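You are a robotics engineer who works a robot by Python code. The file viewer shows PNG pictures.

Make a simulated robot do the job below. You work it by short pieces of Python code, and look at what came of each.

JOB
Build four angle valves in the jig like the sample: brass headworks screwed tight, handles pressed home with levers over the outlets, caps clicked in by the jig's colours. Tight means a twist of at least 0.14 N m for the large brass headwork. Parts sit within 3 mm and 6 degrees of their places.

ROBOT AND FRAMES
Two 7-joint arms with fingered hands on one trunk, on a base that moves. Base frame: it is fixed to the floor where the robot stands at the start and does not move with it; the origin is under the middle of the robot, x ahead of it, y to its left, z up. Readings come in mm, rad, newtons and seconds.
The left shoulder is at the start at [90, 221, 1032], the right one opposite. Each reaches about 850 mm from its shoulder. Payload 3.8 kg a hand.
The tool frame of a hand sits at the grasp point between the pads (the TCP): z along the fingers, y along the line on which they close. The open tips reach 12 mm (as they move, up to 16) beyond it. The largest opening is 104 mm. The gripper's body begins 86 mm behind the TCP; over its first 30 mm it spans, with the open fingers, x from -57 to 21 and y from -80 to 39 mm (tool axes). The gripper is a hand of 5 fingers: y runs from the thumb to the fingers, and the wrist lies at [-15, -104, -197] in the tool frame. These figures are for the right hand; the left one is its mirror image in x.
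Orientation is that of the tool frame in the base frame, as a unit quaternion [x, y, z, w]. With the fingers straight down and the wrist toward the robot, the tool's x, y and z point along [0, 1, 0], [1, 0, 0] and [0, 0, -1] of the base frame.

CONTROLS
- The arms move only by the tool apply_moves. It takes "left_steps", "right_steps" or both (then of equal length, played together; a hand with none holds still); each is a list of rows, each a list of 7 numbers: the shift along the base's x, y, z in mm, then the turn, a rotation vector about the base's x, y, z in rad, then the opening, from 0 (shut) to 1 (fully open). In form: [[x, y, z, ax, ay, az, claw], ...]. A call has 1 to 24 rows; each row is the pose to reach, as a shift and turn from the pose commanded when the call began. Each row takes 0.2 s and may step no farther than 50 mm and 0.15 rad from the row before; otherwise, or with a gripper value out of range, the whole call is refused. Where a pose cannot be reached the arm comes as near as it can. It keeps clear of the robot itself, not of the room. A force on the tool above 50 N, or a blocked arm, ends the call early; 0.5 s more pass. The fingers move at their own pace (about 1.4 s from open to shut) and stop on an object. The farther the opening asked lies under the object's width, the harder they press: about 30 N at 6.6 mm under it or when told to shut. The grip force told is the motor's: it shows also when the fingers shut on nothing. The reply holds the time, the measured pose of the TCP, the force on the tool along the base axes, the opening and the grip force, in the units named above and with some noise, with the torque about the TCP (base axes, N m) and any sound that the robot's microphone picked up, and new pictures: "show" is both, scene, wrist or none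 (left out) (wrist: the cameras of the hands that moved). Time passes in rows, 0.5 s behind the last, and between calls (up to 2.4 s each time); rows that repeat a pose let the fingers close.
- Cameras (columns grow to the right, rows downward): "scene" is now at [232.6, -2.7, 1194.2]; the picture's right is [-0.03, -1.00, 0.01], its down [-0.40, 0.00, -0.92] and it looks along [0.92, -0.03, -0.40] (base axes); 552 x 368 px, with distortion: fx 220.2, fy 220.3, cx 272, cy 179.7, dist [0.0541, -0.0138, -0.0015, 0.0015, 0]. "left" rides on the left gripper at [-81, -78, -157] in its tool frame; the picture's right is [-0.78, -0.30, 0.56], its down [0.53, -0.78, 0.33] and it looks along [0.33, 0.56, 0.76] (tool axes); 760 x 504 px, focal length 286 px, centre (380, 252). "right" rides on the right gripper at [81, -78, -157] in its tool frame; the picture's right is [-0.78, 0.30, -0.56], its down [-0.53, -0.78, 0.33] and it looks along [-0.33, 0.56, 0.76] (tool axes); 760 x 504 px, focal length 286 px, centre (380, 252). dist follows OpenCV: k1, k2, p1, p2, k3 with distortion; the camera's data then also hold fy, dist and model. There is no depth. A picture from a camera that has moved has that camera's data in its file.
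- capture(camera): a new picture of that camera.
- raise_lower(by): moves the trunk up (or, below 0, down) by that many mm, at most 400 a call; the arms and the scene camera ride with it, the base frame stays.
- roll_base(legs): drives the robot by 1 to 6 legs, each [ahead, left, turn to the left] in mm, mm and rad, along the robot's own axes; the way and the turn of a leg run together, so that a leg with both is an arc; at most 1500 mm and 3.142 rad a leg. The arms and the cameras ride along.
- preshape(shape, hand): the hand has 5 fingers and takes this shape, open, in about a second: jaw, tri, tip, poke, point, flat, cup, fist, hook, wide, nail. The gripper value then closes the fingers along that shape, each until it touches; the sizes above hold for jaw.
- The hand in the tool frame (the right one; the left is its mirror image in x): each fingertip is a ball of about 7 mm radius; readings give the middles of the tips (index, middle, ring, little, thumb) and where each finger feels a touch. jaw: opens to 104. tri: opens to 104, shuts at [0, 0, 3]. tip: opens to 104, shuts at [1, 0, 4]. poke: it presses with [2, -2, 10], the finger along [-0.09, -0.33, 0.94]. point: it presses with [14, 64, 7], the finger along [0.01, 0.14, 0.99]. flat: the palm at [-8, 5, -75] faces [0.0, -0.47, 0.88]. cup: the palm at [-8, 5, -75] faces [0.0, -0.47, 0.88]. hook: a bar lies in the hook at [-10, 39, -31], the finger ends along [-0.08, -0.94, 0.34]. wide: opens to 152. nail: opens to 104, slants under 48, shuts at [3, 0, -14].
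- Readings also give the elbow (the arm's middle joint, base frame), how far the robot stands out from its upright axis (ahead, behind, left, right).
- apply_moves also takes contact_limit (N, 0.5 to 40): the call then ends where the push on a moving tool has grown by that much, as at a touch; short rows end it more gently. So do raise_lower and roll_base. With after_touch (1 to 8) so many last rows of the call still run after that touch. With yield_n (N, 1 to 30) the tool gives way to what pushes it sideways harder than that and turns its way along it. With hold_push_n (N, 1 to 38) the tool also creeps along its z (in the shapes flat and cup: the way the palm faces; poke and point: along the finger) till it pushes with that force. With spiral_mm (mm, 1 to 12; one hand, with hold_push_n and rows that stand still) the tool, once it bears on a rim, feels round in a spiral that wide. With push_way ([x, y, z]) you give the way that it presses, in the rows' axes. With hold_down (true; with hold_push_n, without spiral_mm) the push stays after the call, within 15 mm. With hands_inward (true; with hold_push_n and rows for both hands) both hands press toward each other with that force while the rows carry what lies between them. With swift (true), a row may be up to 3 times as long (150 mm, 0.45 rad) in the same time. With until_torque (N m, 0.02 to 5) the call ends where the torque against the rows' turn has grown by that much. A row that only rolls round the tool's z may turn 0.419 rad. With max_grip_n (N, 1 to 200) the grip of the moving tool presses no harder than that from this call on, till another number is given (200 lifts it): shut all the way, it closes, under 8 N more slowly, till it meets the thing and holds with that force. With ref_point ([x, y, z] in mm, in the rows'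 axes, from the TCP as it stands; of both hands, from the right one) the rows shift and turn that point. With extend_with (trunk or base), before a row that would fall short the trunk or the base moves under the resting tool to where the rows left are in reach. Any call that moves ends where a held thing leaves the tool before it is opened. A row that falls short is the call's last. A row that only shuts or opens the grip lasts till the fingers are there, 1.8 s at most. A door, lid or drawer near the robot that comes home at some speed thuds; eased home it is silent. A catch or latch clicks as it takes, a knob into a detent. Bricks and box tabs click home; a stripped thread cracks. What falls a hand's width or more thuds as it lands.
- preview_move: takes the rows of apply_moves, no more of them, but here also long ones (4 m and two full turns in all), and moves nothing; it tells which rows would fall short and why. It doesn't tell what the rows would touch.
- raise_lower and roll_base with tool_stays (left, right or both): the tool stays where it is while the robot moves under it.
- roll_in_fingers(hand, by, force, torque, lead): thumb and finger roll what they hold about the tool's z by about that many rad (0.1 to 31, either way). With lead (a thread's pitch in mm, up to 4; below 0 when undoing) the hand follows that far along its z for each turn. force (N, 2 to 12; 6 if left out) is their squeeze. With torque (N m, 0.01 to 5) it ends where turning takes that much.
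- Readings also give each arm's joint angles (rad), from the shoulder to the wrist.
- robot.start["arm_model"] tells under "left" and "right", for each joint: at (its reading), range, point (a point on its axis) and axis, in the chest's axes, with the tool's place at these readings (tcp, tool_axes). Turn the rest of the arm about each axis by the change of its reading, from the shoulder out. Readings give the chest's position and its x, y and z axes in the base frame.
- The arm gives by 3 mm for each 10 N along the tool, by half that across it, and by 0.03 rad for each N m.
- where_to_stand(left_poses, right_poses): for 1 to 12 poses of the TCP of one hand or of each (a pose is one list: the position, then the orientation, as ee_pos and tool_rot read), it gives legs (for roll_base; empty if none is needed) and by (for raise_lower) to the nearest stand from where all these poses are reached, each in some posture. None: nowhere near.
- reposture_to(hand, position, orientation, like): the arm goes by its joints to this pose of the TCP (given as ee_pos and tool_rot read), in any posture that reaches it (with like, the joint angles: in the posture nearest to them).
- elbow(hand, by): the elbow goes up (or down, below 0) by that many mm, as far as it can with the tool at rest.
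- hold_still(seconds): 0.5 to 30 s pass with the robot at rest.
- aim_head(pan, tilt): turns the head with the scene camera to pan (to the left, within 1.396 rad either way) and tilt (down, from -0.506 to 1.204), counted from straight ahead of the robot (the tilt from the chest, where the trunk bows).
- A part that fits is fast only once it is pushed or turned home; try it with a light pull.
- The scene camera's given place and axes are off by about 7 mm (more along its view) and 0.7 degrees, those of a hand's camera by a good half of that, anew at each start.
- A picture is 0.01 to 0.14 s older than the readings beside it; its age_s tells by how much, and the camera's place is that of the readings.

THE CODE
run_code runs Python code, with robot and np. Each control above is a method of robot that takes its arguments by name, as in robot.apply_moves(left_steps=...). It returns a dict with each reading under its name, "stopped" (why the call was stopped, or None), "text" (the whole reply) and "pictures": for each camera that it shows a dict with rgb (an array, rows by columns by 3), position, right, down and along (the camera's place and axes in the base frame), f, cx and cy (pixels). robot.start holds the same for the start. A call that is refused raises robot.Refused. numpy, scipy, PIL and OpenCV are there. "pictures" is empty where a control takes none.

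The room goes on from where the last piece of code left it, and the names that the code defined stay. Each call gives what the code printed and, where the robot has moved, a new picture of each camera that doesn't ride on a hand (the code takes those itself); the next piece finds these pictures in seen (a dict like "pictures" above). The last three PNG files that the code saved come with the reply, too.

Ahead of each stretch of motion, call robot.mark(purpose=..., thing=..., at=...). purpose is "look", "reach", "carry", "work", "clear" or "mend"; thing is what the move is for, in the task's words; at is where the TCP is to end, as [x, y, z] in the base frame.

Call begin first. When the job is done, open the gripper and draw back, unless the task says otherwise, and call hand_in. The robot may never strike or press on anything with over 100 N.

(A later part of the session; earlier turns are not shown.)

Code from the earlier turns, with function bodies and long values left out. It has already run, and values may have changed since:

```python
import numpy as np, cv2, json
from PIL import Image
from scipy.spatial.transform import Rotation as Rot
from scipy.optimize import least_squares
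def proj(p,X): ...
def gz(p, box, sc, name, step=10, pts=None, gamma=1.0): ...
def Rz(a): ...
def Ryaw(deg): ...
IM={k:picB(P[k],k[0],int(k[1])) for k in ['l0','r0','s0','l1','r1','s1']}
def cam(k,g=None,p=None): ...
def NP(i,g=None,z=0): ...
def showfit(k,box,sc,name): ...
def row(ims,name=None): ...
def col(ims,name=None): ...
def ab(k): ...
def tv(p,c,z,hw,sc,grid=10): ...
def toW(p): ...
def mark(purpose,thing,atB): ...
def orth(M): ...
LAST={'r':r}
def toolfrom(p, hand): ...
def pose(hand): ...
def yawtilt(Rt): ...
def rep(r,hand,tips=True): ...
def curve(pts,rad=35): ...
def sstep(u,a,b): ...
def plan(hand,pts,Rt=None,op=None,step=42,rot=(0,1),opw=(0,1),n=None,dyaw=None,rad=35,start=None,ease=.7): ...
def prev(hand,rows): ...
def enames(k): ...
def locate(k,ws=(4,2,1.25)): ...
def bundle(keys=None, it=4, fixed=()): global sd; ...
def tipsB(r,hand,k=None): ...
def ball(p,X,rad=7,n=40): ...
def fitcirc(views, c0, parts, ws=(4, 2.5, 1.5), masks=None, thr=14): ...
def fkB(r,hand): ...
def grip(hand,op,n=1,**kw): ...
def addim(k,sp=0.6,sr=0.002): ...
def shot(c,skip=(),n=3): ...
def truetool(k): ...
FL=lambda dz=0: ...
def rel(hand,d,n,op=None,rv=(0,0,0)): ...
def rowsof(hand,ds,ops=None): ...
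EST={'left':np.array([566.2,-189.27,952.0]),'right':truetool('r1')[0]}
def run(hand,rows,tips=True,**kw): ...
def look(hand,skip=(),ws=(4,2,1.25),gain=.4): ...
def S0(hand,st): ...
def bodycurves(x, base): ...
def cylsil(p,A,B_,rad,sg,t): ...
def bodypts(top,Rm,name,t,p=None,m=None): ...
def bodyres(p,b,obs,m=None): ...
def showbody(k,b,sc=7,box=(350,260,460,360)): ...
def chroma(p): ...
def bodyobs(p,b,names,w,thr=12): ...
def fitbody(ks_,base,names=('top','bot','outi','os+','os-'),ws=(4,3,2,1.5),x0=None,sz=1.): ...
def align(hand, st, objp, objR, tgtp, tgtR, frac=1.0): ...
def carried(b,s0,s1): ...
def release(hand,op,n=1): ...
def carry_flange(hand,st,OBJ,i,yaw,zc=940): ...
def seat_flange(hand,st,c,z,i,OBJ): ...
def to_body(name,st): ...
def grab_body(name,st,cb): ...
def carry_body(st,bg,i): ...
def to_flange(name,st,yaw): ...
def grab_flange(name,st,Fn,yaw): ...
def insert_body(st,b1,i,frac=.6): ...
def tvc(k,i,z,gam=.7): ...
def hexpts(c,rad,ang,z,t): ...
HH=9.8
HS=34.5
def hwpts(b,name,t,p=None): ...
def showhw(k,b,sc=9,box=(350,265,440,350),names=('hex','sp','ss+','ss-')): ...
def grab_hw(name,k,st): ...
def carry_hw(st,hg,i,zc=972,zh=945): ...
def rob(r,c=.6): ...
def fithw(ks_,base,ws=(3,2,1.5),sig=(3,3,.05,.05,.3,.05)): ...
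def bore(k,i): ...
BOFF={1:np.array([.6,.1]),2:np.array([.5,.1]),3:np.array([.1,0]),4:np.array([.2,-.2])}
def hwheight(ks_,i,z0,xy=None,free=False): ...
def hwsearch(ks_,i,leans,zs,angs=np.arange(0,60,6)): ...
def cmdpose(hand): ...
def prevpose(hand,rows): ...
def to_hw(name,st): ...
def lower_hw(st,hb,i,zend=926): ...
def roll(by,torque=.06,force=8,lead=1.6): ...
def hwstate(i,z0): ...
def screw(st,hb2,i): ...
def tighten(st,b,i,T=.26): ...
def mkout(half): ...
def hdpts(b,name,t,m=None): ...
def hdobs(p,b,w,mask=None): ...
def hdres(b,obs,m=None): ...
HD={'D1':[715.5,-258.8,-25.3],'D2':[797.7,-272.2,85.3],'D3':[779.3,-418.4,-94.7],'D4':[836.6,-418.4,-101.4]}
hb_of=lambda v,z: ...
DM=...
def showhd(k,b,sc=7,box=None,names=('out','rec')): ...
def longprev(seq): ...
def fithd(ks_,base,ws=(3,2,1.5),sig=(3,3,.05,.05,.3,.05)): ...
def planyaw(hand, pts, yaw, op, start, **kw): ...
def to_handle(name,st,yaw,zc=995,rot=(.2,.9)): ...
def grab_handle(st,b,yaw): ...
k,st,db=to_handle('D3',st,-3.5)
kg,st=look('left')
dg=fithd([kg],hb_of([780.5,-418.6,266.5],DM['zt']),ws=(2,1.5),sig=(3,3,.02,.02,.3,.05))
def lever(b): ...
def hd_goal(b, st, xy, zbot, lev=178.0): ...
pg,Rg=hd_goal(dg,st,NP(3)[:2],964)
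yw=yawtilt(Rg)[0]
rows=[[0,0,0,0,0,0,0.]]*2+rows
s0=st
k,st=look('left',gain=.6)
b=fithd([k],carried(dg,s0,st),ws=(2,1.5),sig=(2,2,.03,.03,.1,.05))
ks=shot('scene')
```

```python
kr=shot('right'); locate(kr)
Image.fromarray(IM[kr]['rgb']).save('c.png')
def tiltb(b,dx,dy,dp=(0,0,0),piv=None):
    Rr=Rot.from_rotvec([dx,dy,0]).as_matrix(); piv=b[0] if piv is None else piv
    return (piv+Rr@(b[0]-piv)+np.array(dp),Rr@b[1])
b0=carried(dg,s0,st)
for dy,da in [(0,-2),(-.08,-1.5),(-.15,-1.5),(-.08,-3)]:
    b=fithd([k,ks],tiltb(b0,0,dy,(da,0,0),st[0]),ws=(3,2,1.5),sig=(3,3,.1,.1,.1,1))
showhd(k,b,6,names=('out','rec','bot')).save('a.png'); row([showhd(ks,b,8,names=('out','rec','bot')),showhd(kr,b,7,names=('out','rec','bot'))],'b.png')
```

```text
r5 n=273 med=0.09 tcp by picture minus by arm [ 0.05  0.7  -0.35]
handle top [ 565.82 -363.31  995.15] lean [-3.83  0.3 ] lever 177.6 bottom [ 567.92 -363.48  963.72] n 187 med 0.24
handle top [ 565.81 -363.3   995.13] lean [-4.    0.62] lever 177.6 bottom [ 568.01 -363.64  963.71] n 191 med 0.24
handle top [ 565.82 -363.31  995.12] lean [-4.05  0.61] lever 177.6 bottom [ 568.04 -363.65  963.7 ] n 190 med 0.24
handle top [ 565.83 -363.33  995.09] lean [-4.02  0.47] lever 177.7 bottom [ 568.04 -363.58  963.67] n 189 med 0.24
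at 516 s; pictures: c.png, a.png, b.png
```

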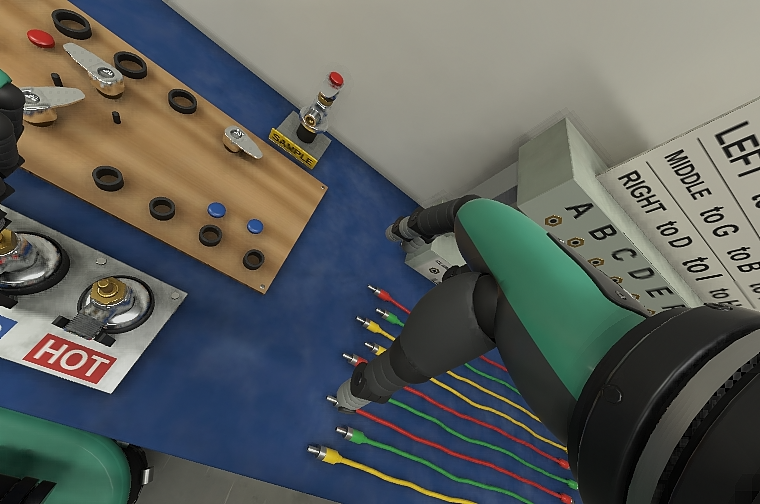

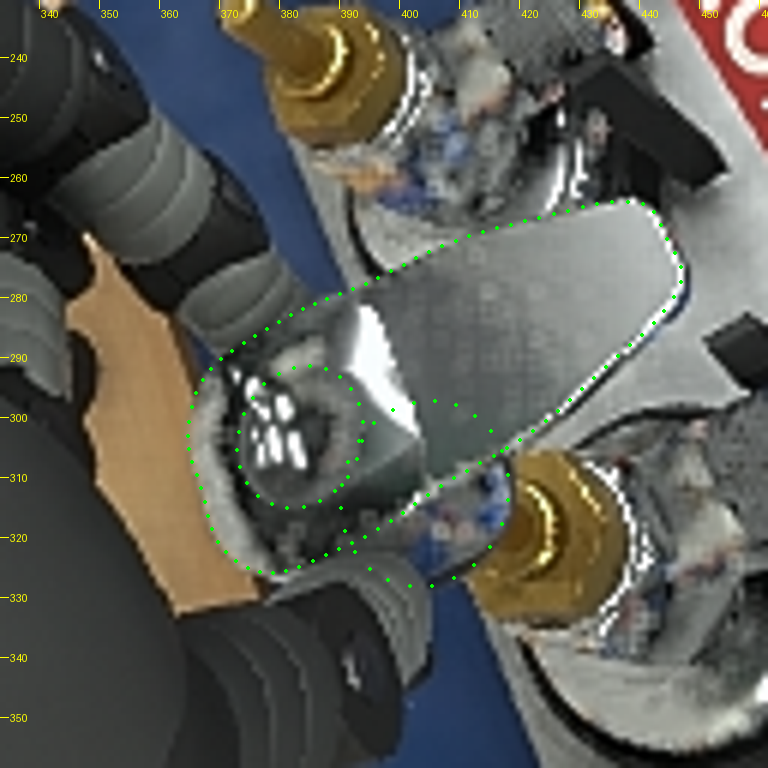

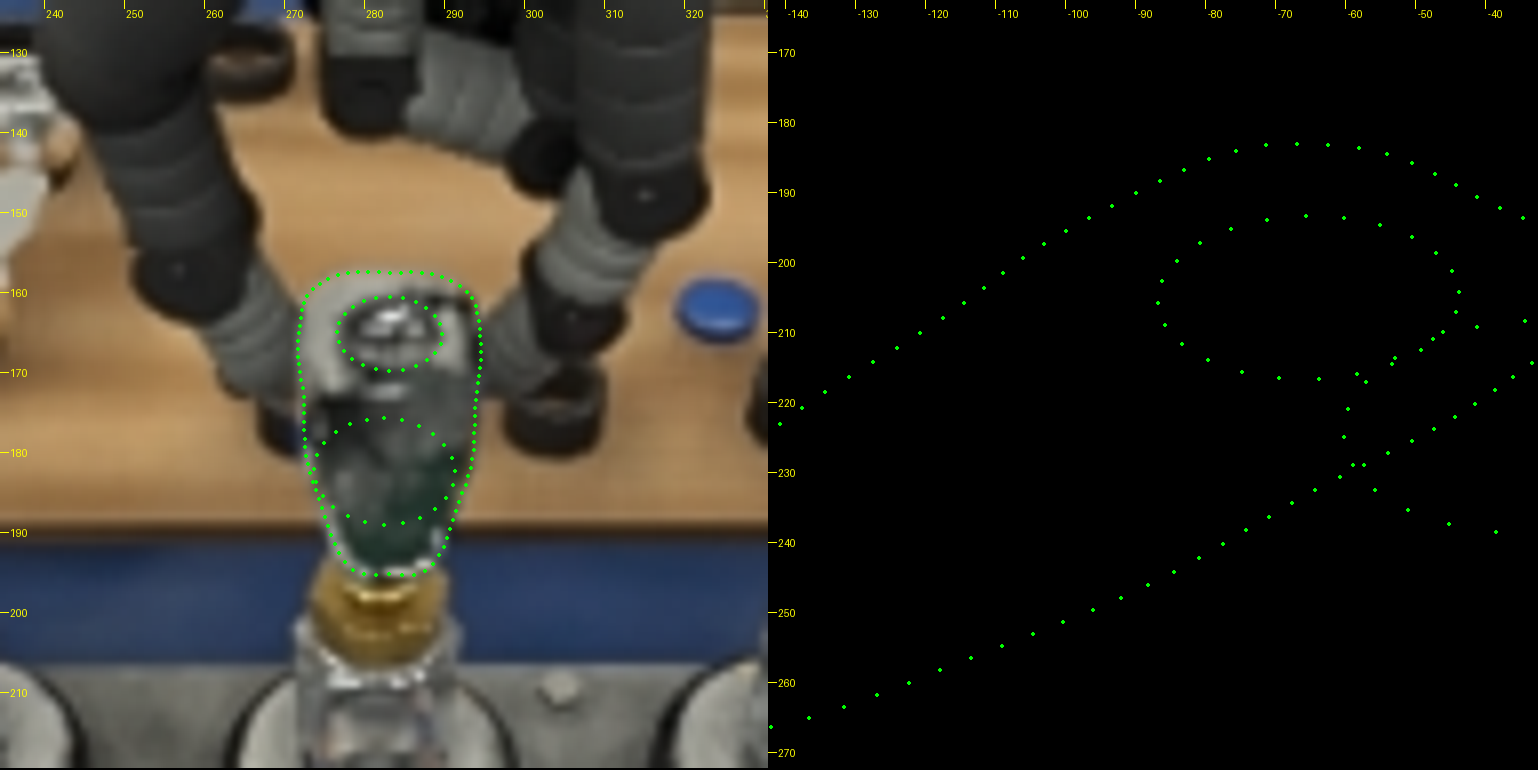

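```python
h=hwheight([k,ks],3,933.3,free=True)
print('off',h[0][:2]-NP(3)[:2])
u=proj(cam(ks),h[0])[0].astype(int)
row([showhw(k,h,8,(385,280,475,370)),showhw(ks,h,10,(u[0]-36,u[1]-30,u[0]+36,u[1]+42))],'a.png')
```

```text
headwork [ 569.91 -363.88  932.92] lean [-0.05 -0.26] turn 47.1 thread end [ 569.92 -363.83  921.92] med 0.61
  gap 8.54
off [ 0.24 -0.23]
at 516 s; pictures: a.png
```

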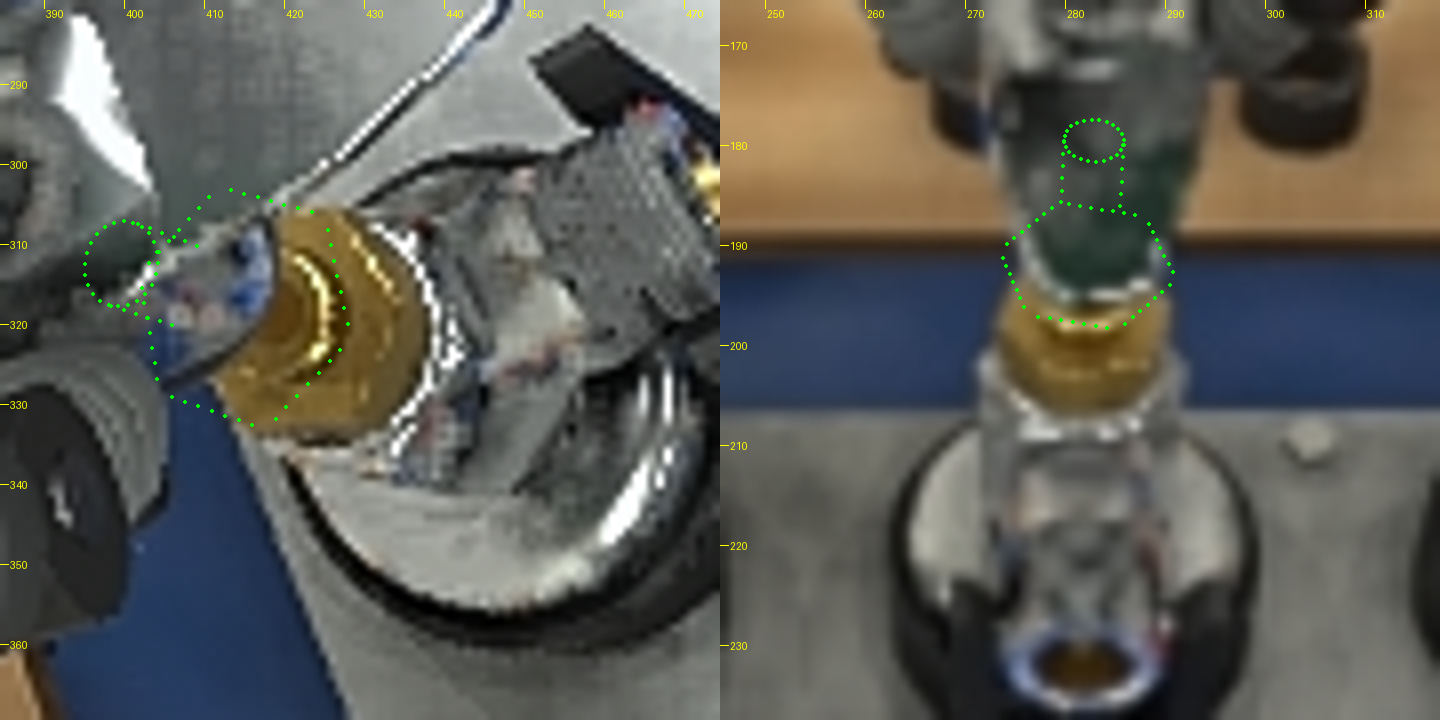

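```python
h=hwheight([k,ks],3,923.4,free=True)
print('off',h[0][:2]-NP(3)[:2], BOFF, HS, HH)
u=proj(cam(ks),h[0])[0].astype(int)
row([showhw(k,h,8,(385,280,475,370),names=('hex','hexb','col','sp','ss+','ss-')),showhw(ks,h,10,(u[0]-36,u[1]-30,u[0]+36,u[1]+42),names=('hex','hexb','col','sp','ss+','ss-'))],'a.png')
```

```text
headwork [ 569.58 -363.28  923.29] lean [0.02 0.12] turn 10.1 thread end [ 569.58 -363.3   912.29] med 0.40
  gap -1.09
off [-0.09  0.37] {1: array([0.6, 0.1]), 2: array([0.5, 0.1]), 3: array([0.1, 0. ]), 4: array([ 0.2, -0.2])} 34.5 9.8
at 516 s; pictures: a.png
```

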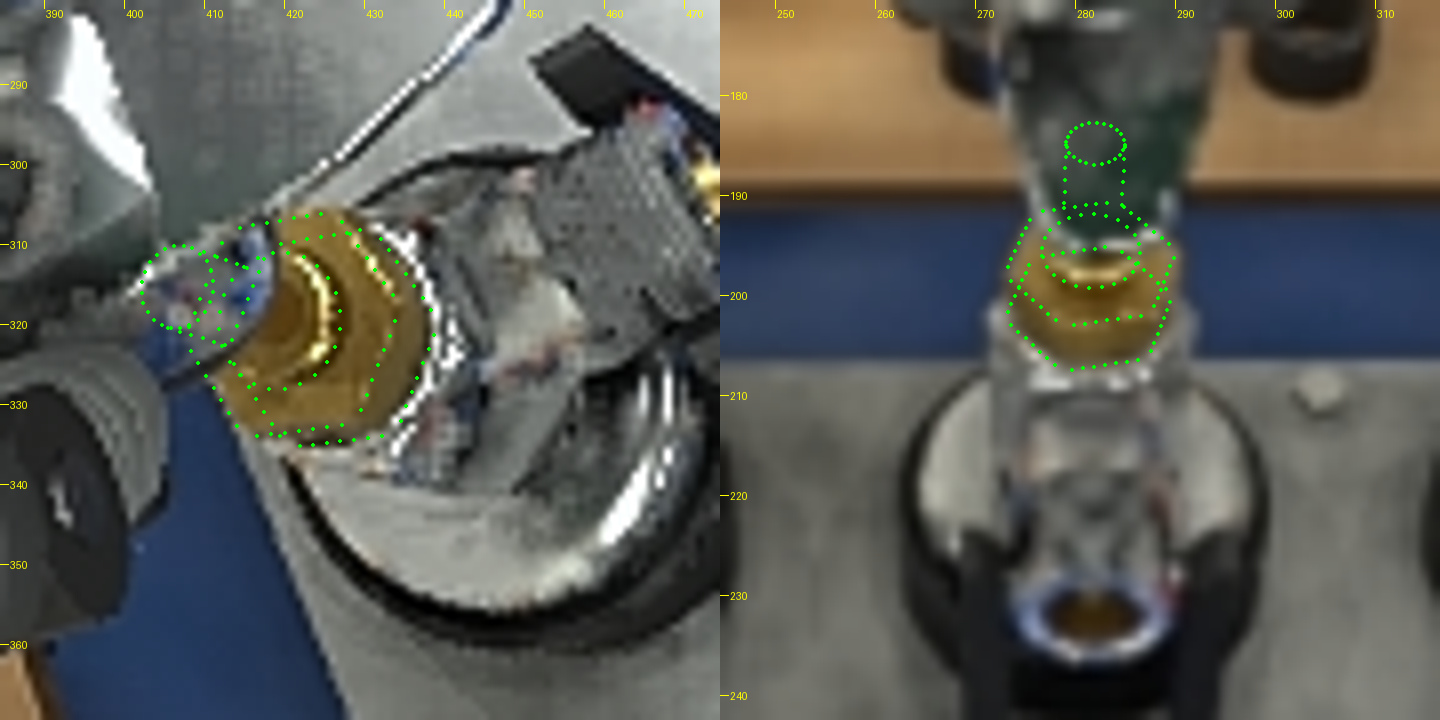

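```python
def hd_in(b,st,xy,lev=178.,depth=32,lim=4,frac=.85):
    Rh=Rz(np.radians(lev)); rv=Rot.from_matrix(Rh@b[1].T).as_rotvec(); rv[:2]*=frac; D=Rot.from_rotvec(rv).as_matrix()
    bot=b[0]-31.5*b[1][:,2]; p1=np.r_[xy,bot[2]-1]+D@(st[0]-bot); d=p1-st[0]; print('shift',d,'turn',np.degrees(rv))
    ds=[np.r_[d*.5,rv*.5],np.r_[d,rv]]+[np.r_[d-[0,0,z],rv] for z in np.linspace(0,depth,9)[1:]]
    mark('carry','handle',p1-[0,0,depth-2])
    r=run('left',rowsof('left',ds),contact_limit=lim)
    k,s=look('left'); ks=shot('scene'); locate(ks)
    b2=fithd([k,ks],carried(b,st,s),ws=(3,2,1.5),sig=(3,3,.1,.1,.1,2)); print('in tool',s[1].T@(b2[0]-s[0]))
    row([showhd(k,b2,6,names=('out','rec','bot')),showhd(ks,b2,8,names=('out','rec','bot'))],'a.png')
    return k,ks,s,b2
k,ks,st,b=hd_in(b,st,np.array([569.7,-363.5]))
```

```text
shift [ 3.25 -0.09 -1.1 ] turn [0.39 3.42 0.33]
left t=518.5 stop=stopped in row 10 (left hand): the force on the tool changed by as much as was asked; the commanded pose now lies on the row's line, as far along as the tool got pos [ 572.34 -363.45  962.32] read [ 574.64 -362.28  960.6 ] yaw -91.0 tilt [-3.6  0.5] F [ 1.45 -0.15  0.  ] T [-0.01 -0.02  0.02] w 25.9 g 13.8
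   tips [[-1.7, 19.5, 3.5], [9.4, -2.7, -57.4], [24.9, -3.2, -66.4], [37.7, -6.1, -71.0], [-1.8, -17.9, 1.8]] q [1.881, 0.653, -1.253, 1.902, 1.944, -1.283, -0.278]
   > left_touch: [[-2.9, 14.7, 2.7], -, -, -, [-2.7, -13.2, 1.5]]
   > left joints allow a turn about the tool's z of: [2.443, -3.665]
   > stopped in row 10 (left hand): the force on the tool changed by as much as was asked; the commanded pose now lies on the row's line, as far along as the tool got
   fk [ 574.17 -362.71  961.01] expected [ 572.82 -362.47  961.6 ]
l78 n=139 med=0.06 tcp by picture minus by arm [ 0.55  0.58 -1.02]
   true [ 572.89 -362.87  961.3 ] yaw -91.1 tilt [-3.54  0.4 ] dev [ 0.07 -0.4  -0.29]
s35 n=456 med=0.11
handle top [ 568.95 -364.2   967.07] lean [-0.17  0.5 ] lever 178.9 bottom [ 569.04 -364.47  935.58] n 173 med 0.21
in tool [-4.27  1.36 -5.52]
at 518 s; pictures: scene, a.png
```

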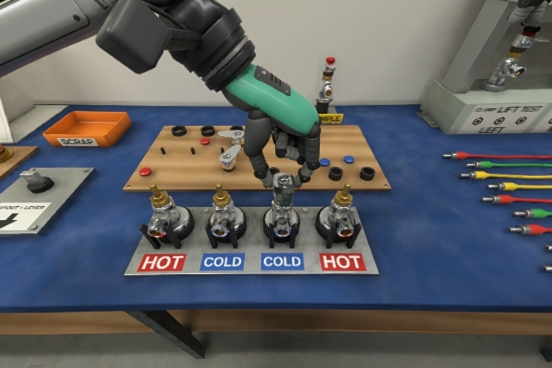

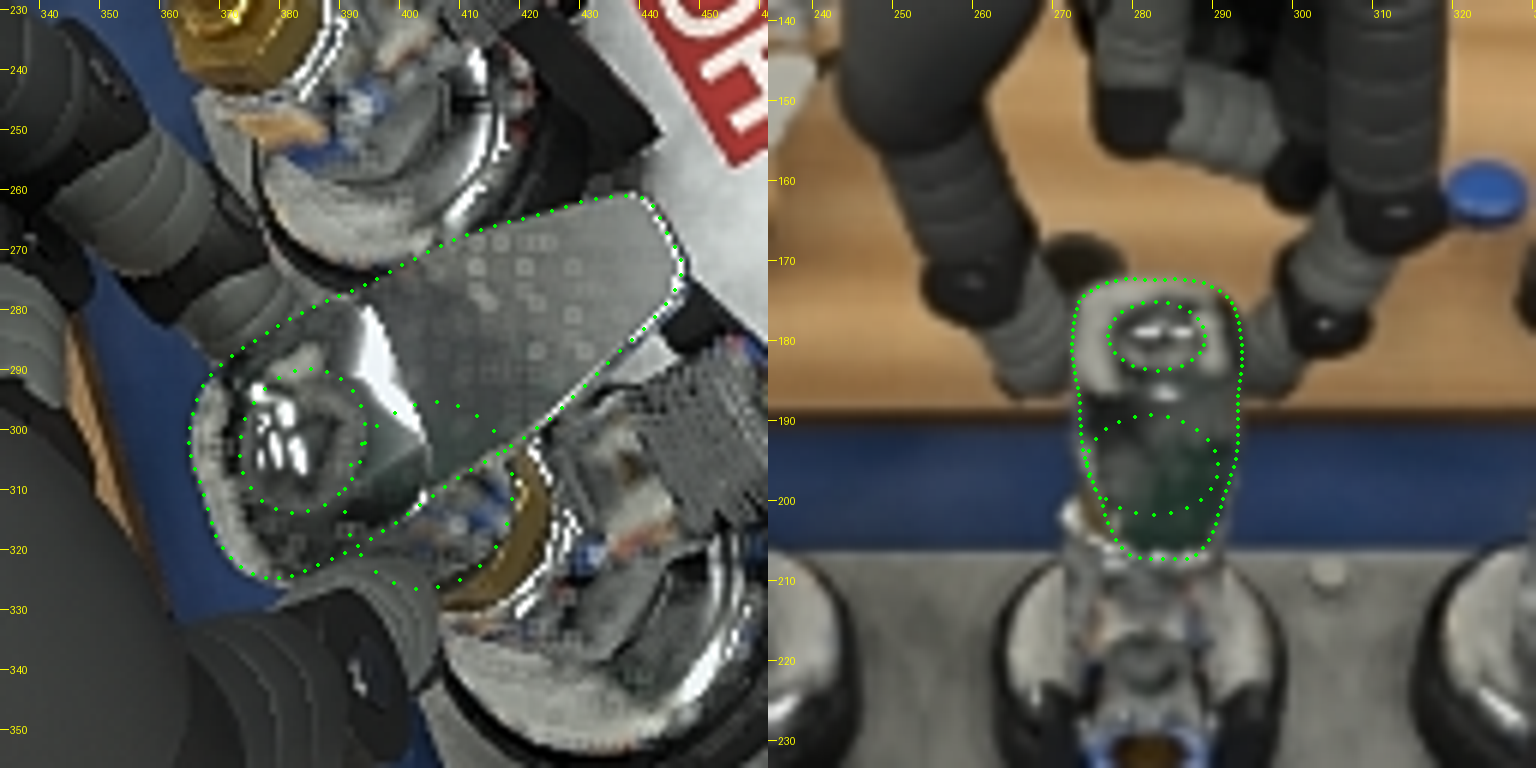

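```python
mark('work','handle',st[0]-[0,0,2.5])
rows=rowsof('left',[[0,0,0]]*2+[[0,0,-z] for z in (1.5,3,4.5,6,7.5,8.5,8.5,8.5)])
r=run('left',rows,max_grip_n=26,contact_limit=24)
def hd_see(b,st):
    k,s=look('left'); ks=shot('scene'); locate(ks)
    b2=fithd([k,ks],b,ws=(3,2,1.5),sig=(3,3,.1,.1,.1,2)); print('in tool',s[1].T@(b2[0]-s[0]))
    row([showhd(k,b2,6,names=('out','rec','bot')),showhd(ks,b2,8,names=('out','rec','bot'))],'a.png')
    return k,ks,s,b2
k,ks,st,b=hd_see((b[0]-[0,0,1.5],b[1]),st)
```

```text
left t=520.6 stop=None pos [ 571.42 -362.76  959.15] read [ 574.27 -363.21  957.6 ] yaw -90.8 tilt [-3.69 -0.05] F [ 2.   -0.37 13.1 ] T [-0.12  0.02  0.09] w 22.3 g 25.8
   tips [[-1.3, 17.7, 3.2], [9.4, -2.7, -57.4], [24.9, -3.2, -66.4], [37.7, -6.1, -71.0], [-1.0, -17.5, 2.3]] q [1.869, 0.661, -1.251, 1.909, 1.941, -1.271, -0.278]
   > left_mean force: [1.57, -0.3, 12.73]
   > left_touch: [[-1.9, 14.5, 3.1], -, -, -, [-3.6, -13.2, 2.0]]
   > right_mean force: [-0.03, 0.01, 0.05]
   > left joints allow a turn about the tool's z of: [2.443, -3.665]
   > heard: snap
   fk [ 572.83 -364.78  958.9 ] expected [ 572.85 -362.63  952.98]
l79 n=135 med=0.07 tcp by picture minus by arm [ 1.03 -0.06 -0.33]
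   true [ 572.45 -362.82  958.82] yaw -90.8 tilt [-3.6  -0.19] dev [-0.4  -0.19  5.85]
s36 n=441 med=0.09
handle top [ 567.92 -363.64  966.36] lean [0.66 0.17] lever 178.8 bottom [ 567.55 -363.73  934.86] n 172 med 0.22
in tool [-4.99  0.92 -7.23]
at 521 s; pictures: scene, a.png
```

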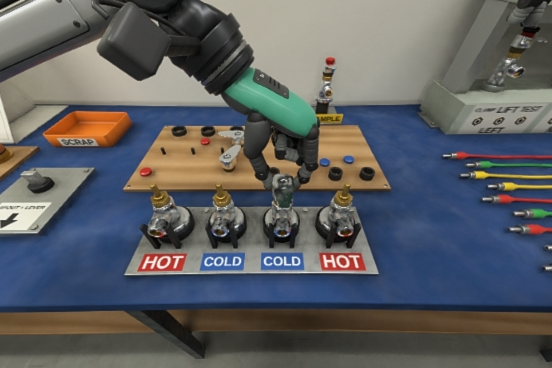

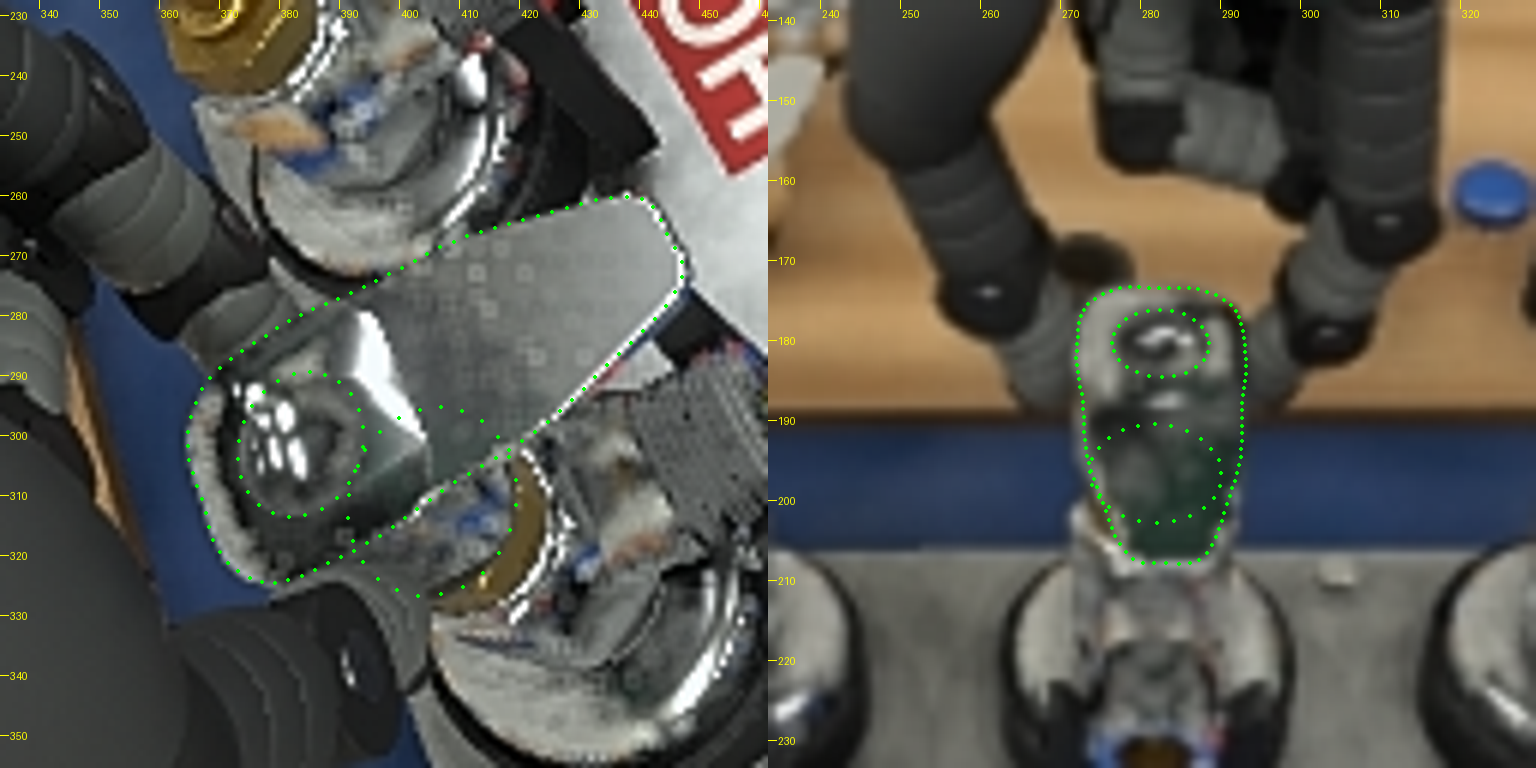

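```python
mark('work','handle',st[0]+[0,0,3.5])
rows=rowsof('left',[[0,0,z] for z in (3,6,8,9.3,9.3,9.3,9.3)])
r=run('left',rows)
k,ks,st,b=hd_see(b,st)
h=hwheight([k,ks],3,924,free=True)
```

```text
left t=522.1 stop=None pos [ 572.48 -363.54  959.17] read [ 573.71 -362.98  960.3 ] yaw -90.9 tilt [-3.94  0.3 ] F [ 0.61 -2.51 -2.5 ] T [-0.1   0.02  0.07] w 21.5 g 26.0
   tips [[-0.8, 18.0, 4.8], [9.4, -2.7, -57.4], [24.9, -3.2, -66.4], [37.7, -6.1, -71.0], [-1.0, -17.5, 2.3]] q [1.873, 0.654, -1.248, 1.906, 1.943, -1.281, -0.274]
   > left_mean force: [0.59, -0.96, -1.01]
   > left_touch: [[-2.0, 14.2, 2.9], -, -, -, [-2.0, -12.7, 0.8]]
   > right_mean force: [0.05, -0.11, 0.45]
   > left joints allow a turn about the tool's z of: [2.443, -3.665]
   fk [ 574.14 -363.46  960.08] expected [ 572.69 -362.7   964.62]
l80 n=139 med=0.07 tcp by picture minus by arm [0.06 0.32 0.8 ]
   true [ 572.54 -363.23  959.97] yaw -90.8 tilt [-3.85  0.25] dev [-0.15 -0.52 -4.65]
s37 n=444 med=0.10
handle top [ 567.86 -364.23  966.19] lean [0.06 0.79] lever 178.7 bottom [ 567.83 -364.67  934.7 ] n 174 med 0.29
in tool [-5.07  1.05 -5.9 ]
headwork [ 569.58 -362.79  928.95] lean [-0.04  0.2 ] turn 53.9 thread end [ 569.59 -362.83  917.95] med 0.63
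  gap 4.57
at 522 s; pictures: scene, a.png
```

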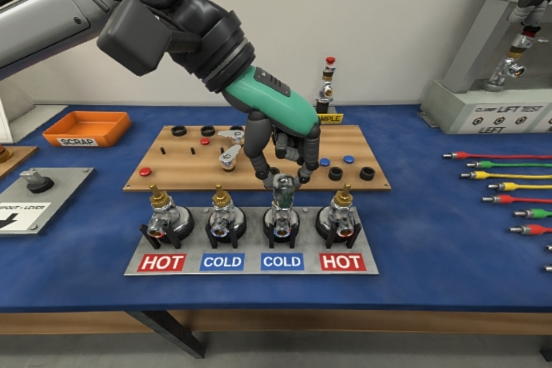

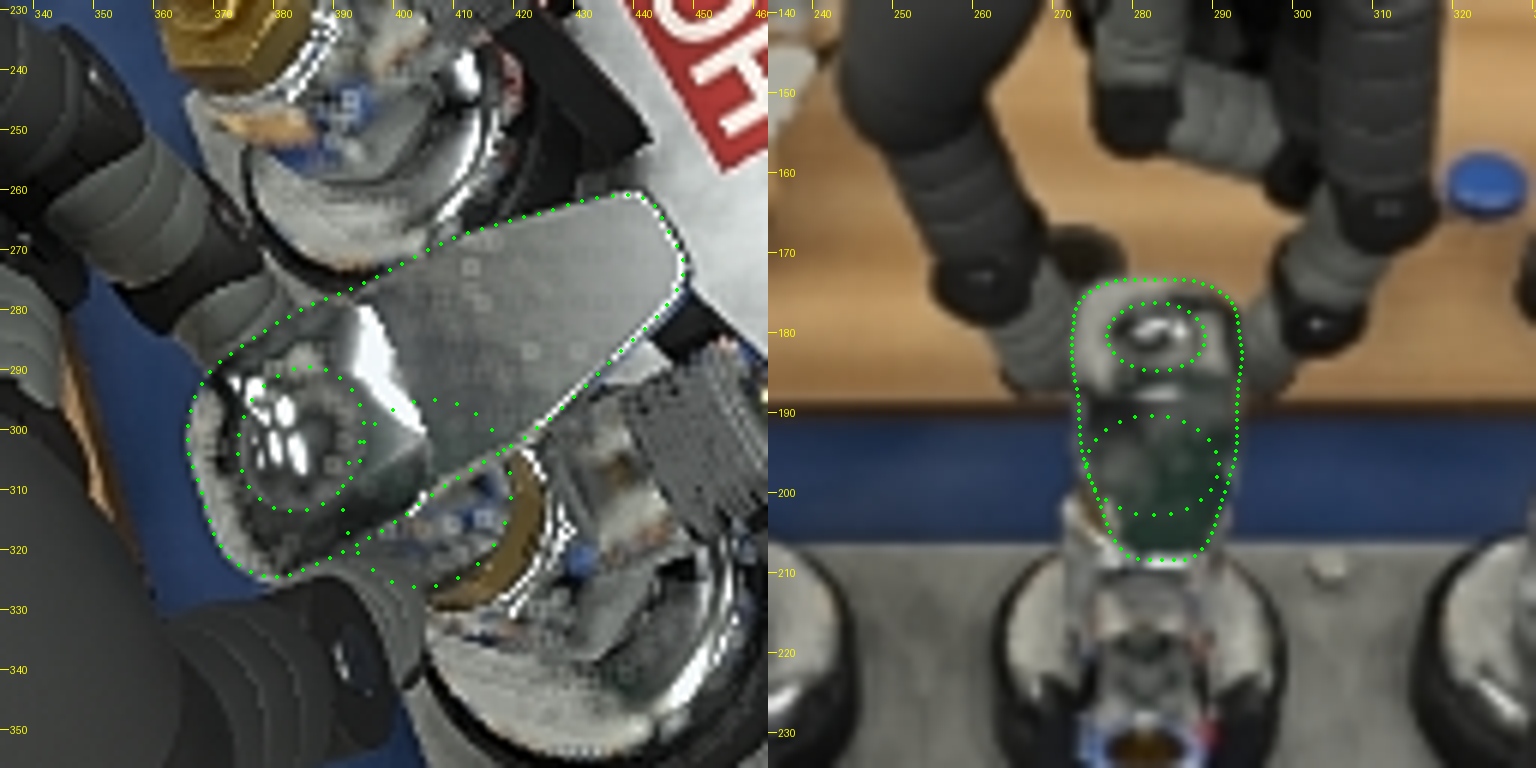

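```python
k0,ks0,st0=k,ks,st
EST['left']=np.r_[st[0][:2],961.5]
rows=rowsof('left',[[0,0,z] for z in (1.2,2.4,2.4,2.4,2.4,2.4)])
r=run('left',rows,tips=False)
k,ks,st,b=hd_see(b,st)
row([gz(cam(k0),(385,270,475,360),8,None),gz(cam(k),(385,270,475,360),8,None)],'a.png')
row([gz(cam(ks0),(250,165,320,250),9,None),gz(cam(ks),(250,165,320,250),9,None)],'b.png')
```

```text
left t=523.4 stop=None pos [ 574.32 -363.9   962.65] read [ 573.9  -364.67  962.8 ] yaw -90.8 tilt [-3.89  0.36] F [-0.41 -1.02 -2.9 ] T [-0.06  0.01  0.05] w 21.8 g 26.2
   > left_mean force: [0.14, -0.98, -3.24]
   > left_touch: [[-2.1, 13.4, 2.7], -, -, -, [-1.4, -13.1, 2.0]]
   > right_mean force: [0.0, -0.08, -0.2]
   > left joints allow a turn about the tool's z of: [2.443, -3.665]
   fk [ 575.59 -363.67  962.52] expected [ 572.54 -363.23  963.9 ]
l81 n=140 med=0.07 tcp by picture minus by arm [-1.08  0.11  0.14]
   true [ 573.25 -363.79  962.79] yaw -90.9 tilt [-3.85  0.26] dev [ 0.71 -0.57 -1.11]
s38 n=452 med=0.10
handle top [ 568.12 -364.85  966.98] lean [  5.58 -10.51] lever 178.6 bottom [ 565.05 -359.07  936.16] n 176 med 0.52
in tool [-5.38  1.12 -3.84]
at 523 s; pictures: scene, a.png, b.png
```

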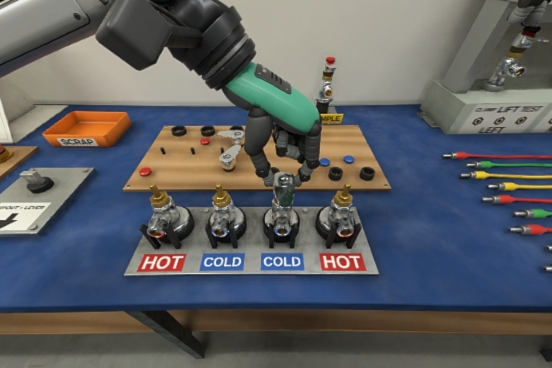

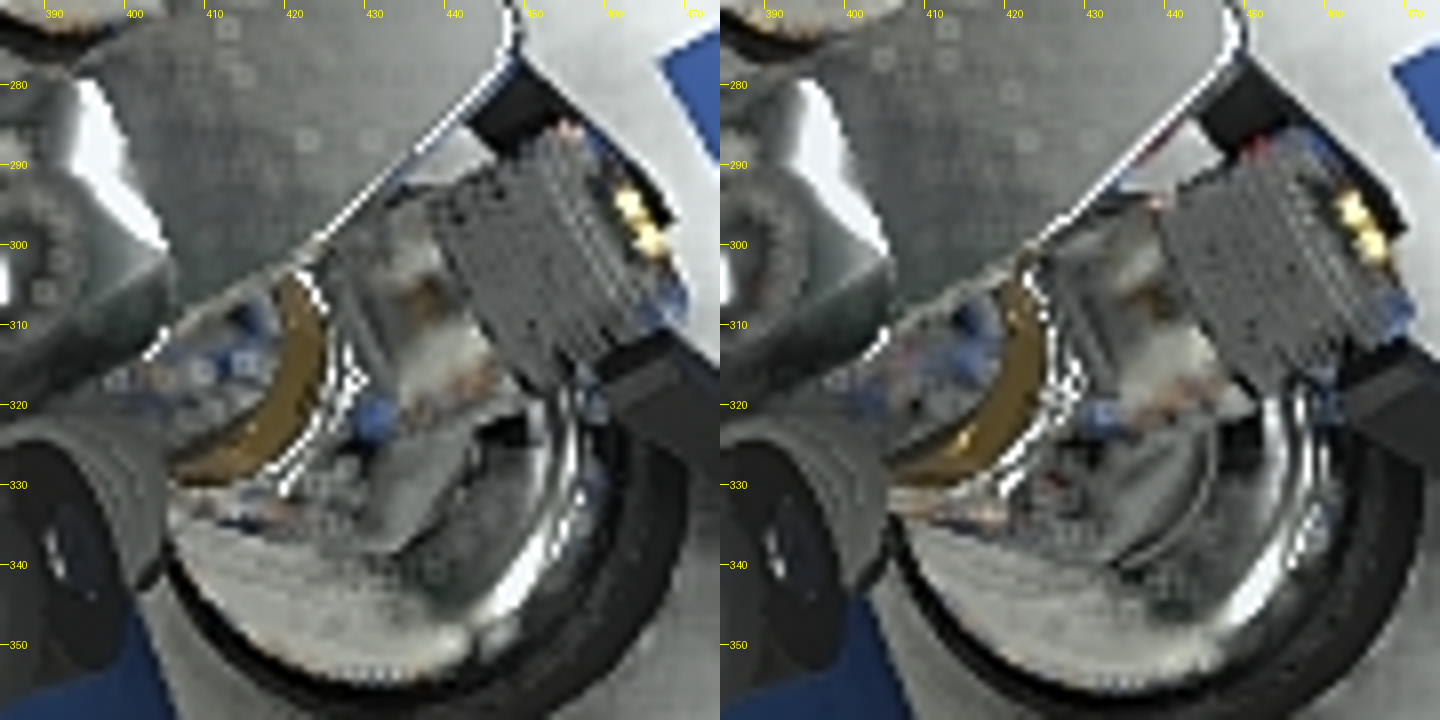

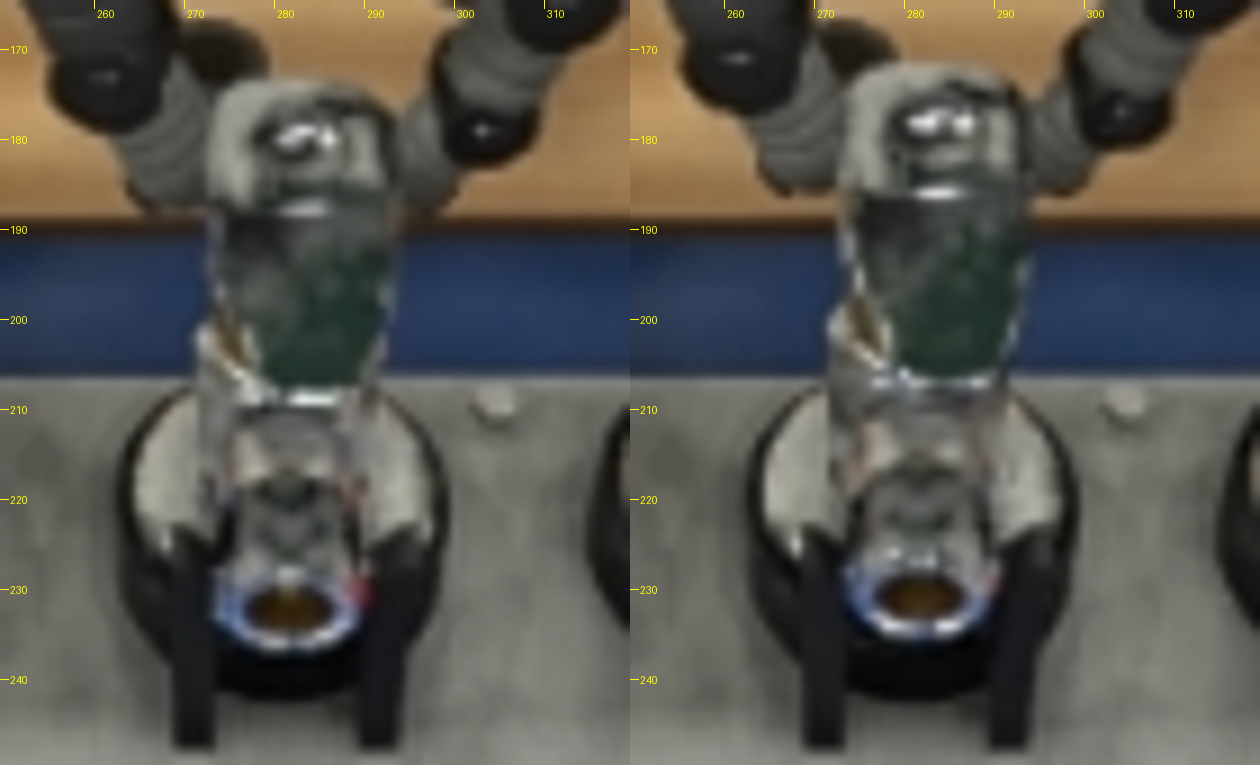

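```python
mark('clear','handle',st[0]-[0,0,4])
EST['left']=np.r_[st[0][:2],963.8]
r=run('left',rowsof('left',[[-.1,.3,-2.3],[-.2,.6,-4.6],[-.2,.6,-4.6],[-.2,.6,-4.6],[-.2,.6,-4.6]],[0,0,.4,.4,.4]),tips=False)
k,st,b=to_handle('D4',st,-11.5)
ks=shot('scene'); locate(ks)
v3=fithd([ks],hb_of([*NP(3)[:2],178],965),ws=(2,1.5),sig=(2,2,.01,.01,.1,.05))
u=proj(cam(ks),v3[0])[0].astype(int)
showhd(ks,v3,8,(u[0]-45,u[1]-25,u[0]+45,u[1]+70)).save('b.png')
```

```text
left t=525.7 stop=None pos [ 571.35 -364.06  958.37] read [ 574.36 -362.17  958.4 ] yaw -90.9 tilt [-3.92  0.48] F [ 0.19 -0.07 -0.2 ] T [-0.04 -0.01 -0.02] w 42.6 g 0.1
   > left_mean force: [-0.17, -0.01, -0.01]
   > right_mean force: [-0.23, -0.12, -0.05]
   > left joints allow a turn about the tool's z of: [2.443, -3.665]
   fk [ 575.1  -362.11  958.32] expected [ 573.05 -363.19  959.2 ]
preview: 18 every row is in reach
left fingertips at the last pose, as now bent (base frame): [[960.0, -70.0, 909.0], [927.0, -67.0, 960.0], [921.0, -52.0, 969.0], [918.0, -42.0, 975.0], [903.0, -81.0, 910.0]]
left t=529.7 stop=None pos [ 836.15 -416.4   914.32] read [ 836.66 -415.34  913.7 ] yaw -11.6 tilt [-0.38  0.39] F [ 0.74 -0.3   0.3 ] T [-0.02 -0.01  0.02] w 42.4 g 0.0
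   > left joints allow a turn about the tool's z of: [1.047, -0.873]
   fk [ 837.53 -415.83  912.85] expected [ 836.04 -418.99  913.  ]
l82 n=112 med=0.07 tcp by picture minus by arm [ 0.64 -0.16 -1.04]
   true [ 836.79 -416.55  913.28] yaw -11.6 tilt [-0.39  0.38] dev [0.75 2.43 0.28]
handle top [ 835.7  -418.97  890.54] lean [ 0.01 -0.02] lever 259.0 bottom [ 835.69 -418.95  859.04] n 90 med 0.16
s39 n=475 med=0.10
handle top [ 569.5  -362.57  965.  ] lean [0.17 0.12] lever 181.9 bottom [ 569.4  -362.64  933.5 ] n 121 med 0.33
at 530 s; pictures: scene, a.png, b.png
```

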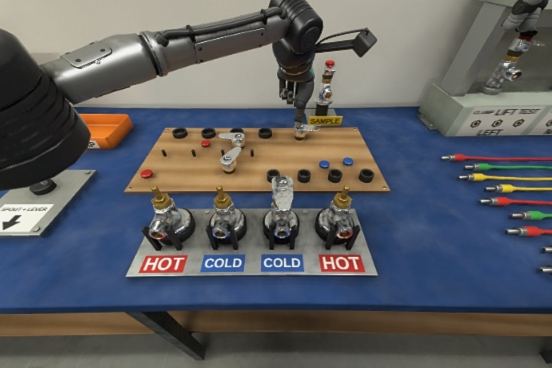

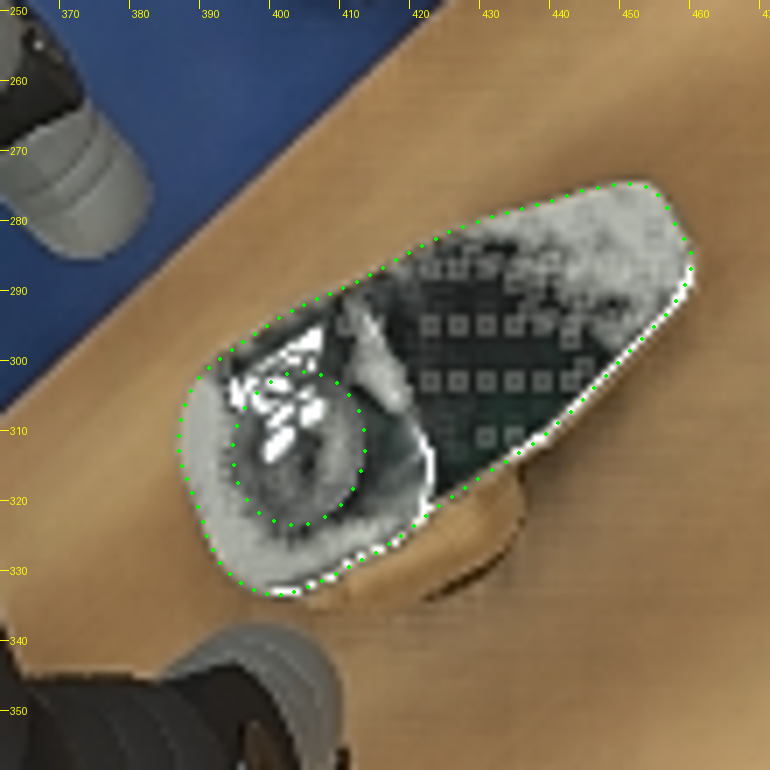

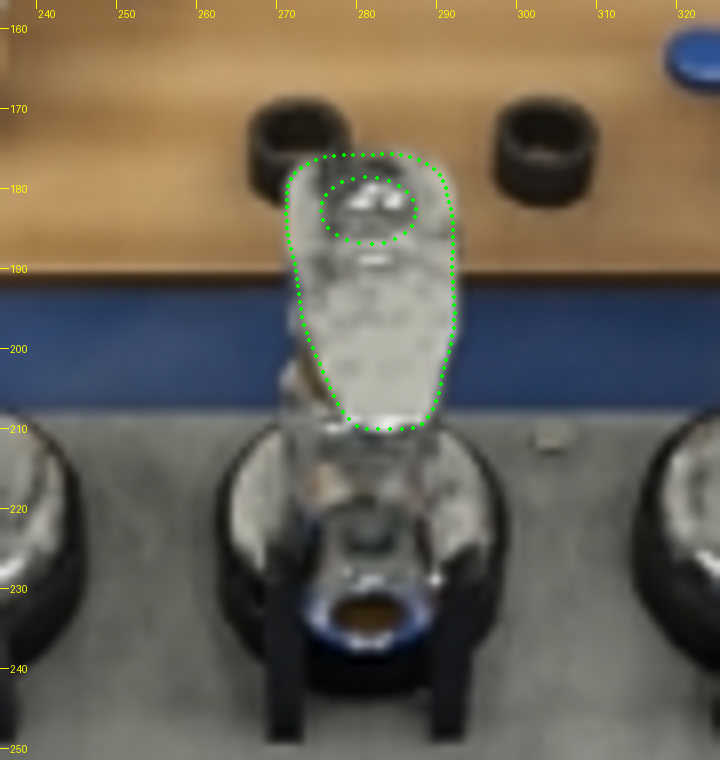

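```python
def grab_handle(st,b,yaw):
    tgt=np.r_[b[0][:2]+Ryaw(yaw)[:2,1]*.2+b[1][:2,0]*1.8,884.3]; mark('reach','handle',tgt)
    rows=plan('left',[tgt],yaw,start=S0('left',st),step=13); rows+=[rows[-1][:6]+[0.0]]*4
    r=run('left',rows,max_grip_n=22)
    k,st=look('left'); b=fithd([k],b,ws=(2.5,2,1.5),sig=(3,3,.02,.02,.3,.05)); print('in tool',st[1].T@(b[0]-st[0])); showhd(k,b).save('b.png')
    return k,st,b
k,st,b=grab_handle(st,b,-11.0)
```

```text
left t=532.7 stop=None pos [ 835.89 -423.05  882.03] read [ 836.39 -421.37  882.9 ] yaw -11.2 tilt [ 0.2  -0.18] F [ 0.24 -0.2   0.  ] T [ 0.    0.01 -0.02] w 23.8 g 10.0
   tips [[-0.8, 18.2, 3.9], [8.1, -3.5, -55.5], [25.0, -6.3, -62.8], [36.3, -7.5, -67.8], [0.0, -19.7, 2.3]] q [1.99, 0.08, -1.674, 1.051, 1.248, -1.119, 0.897]
   > left_mean force: [-0.16, 0.26, 0.0]
   > left_touch: [[0.8, 13.1, 3.3], -, -, -, [1.8, -15.0, 2.2]]
   > right_mean force: [-0.26, -0.23, -0.12]
   > left joints allow a turn about the tool's z of: [1.047, -0.873]
   fk [ 836.62 -420.57  883.34] expected [ 835.55 -420.77  884.3 ]
l83 n=85 med=0.08 tcp by picture minus by arm [-0.16  1.64  0.92]
   true [ 835.72 -421.41  882.95] yaw -11.1 tilt [ 0.18 -0.16] dev [ 0.17 -0.64 -1.35]
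handle top [ 836.43 -418.1   890.54] lean [ 0.73 -0.85] lever 259.2 bottom [ 836.03 -417.64  859.05] n 90 med 0.19
in tool [ 3.36  0.09 -7.6 ]
at 533 s; pictures: scene, b.png
```

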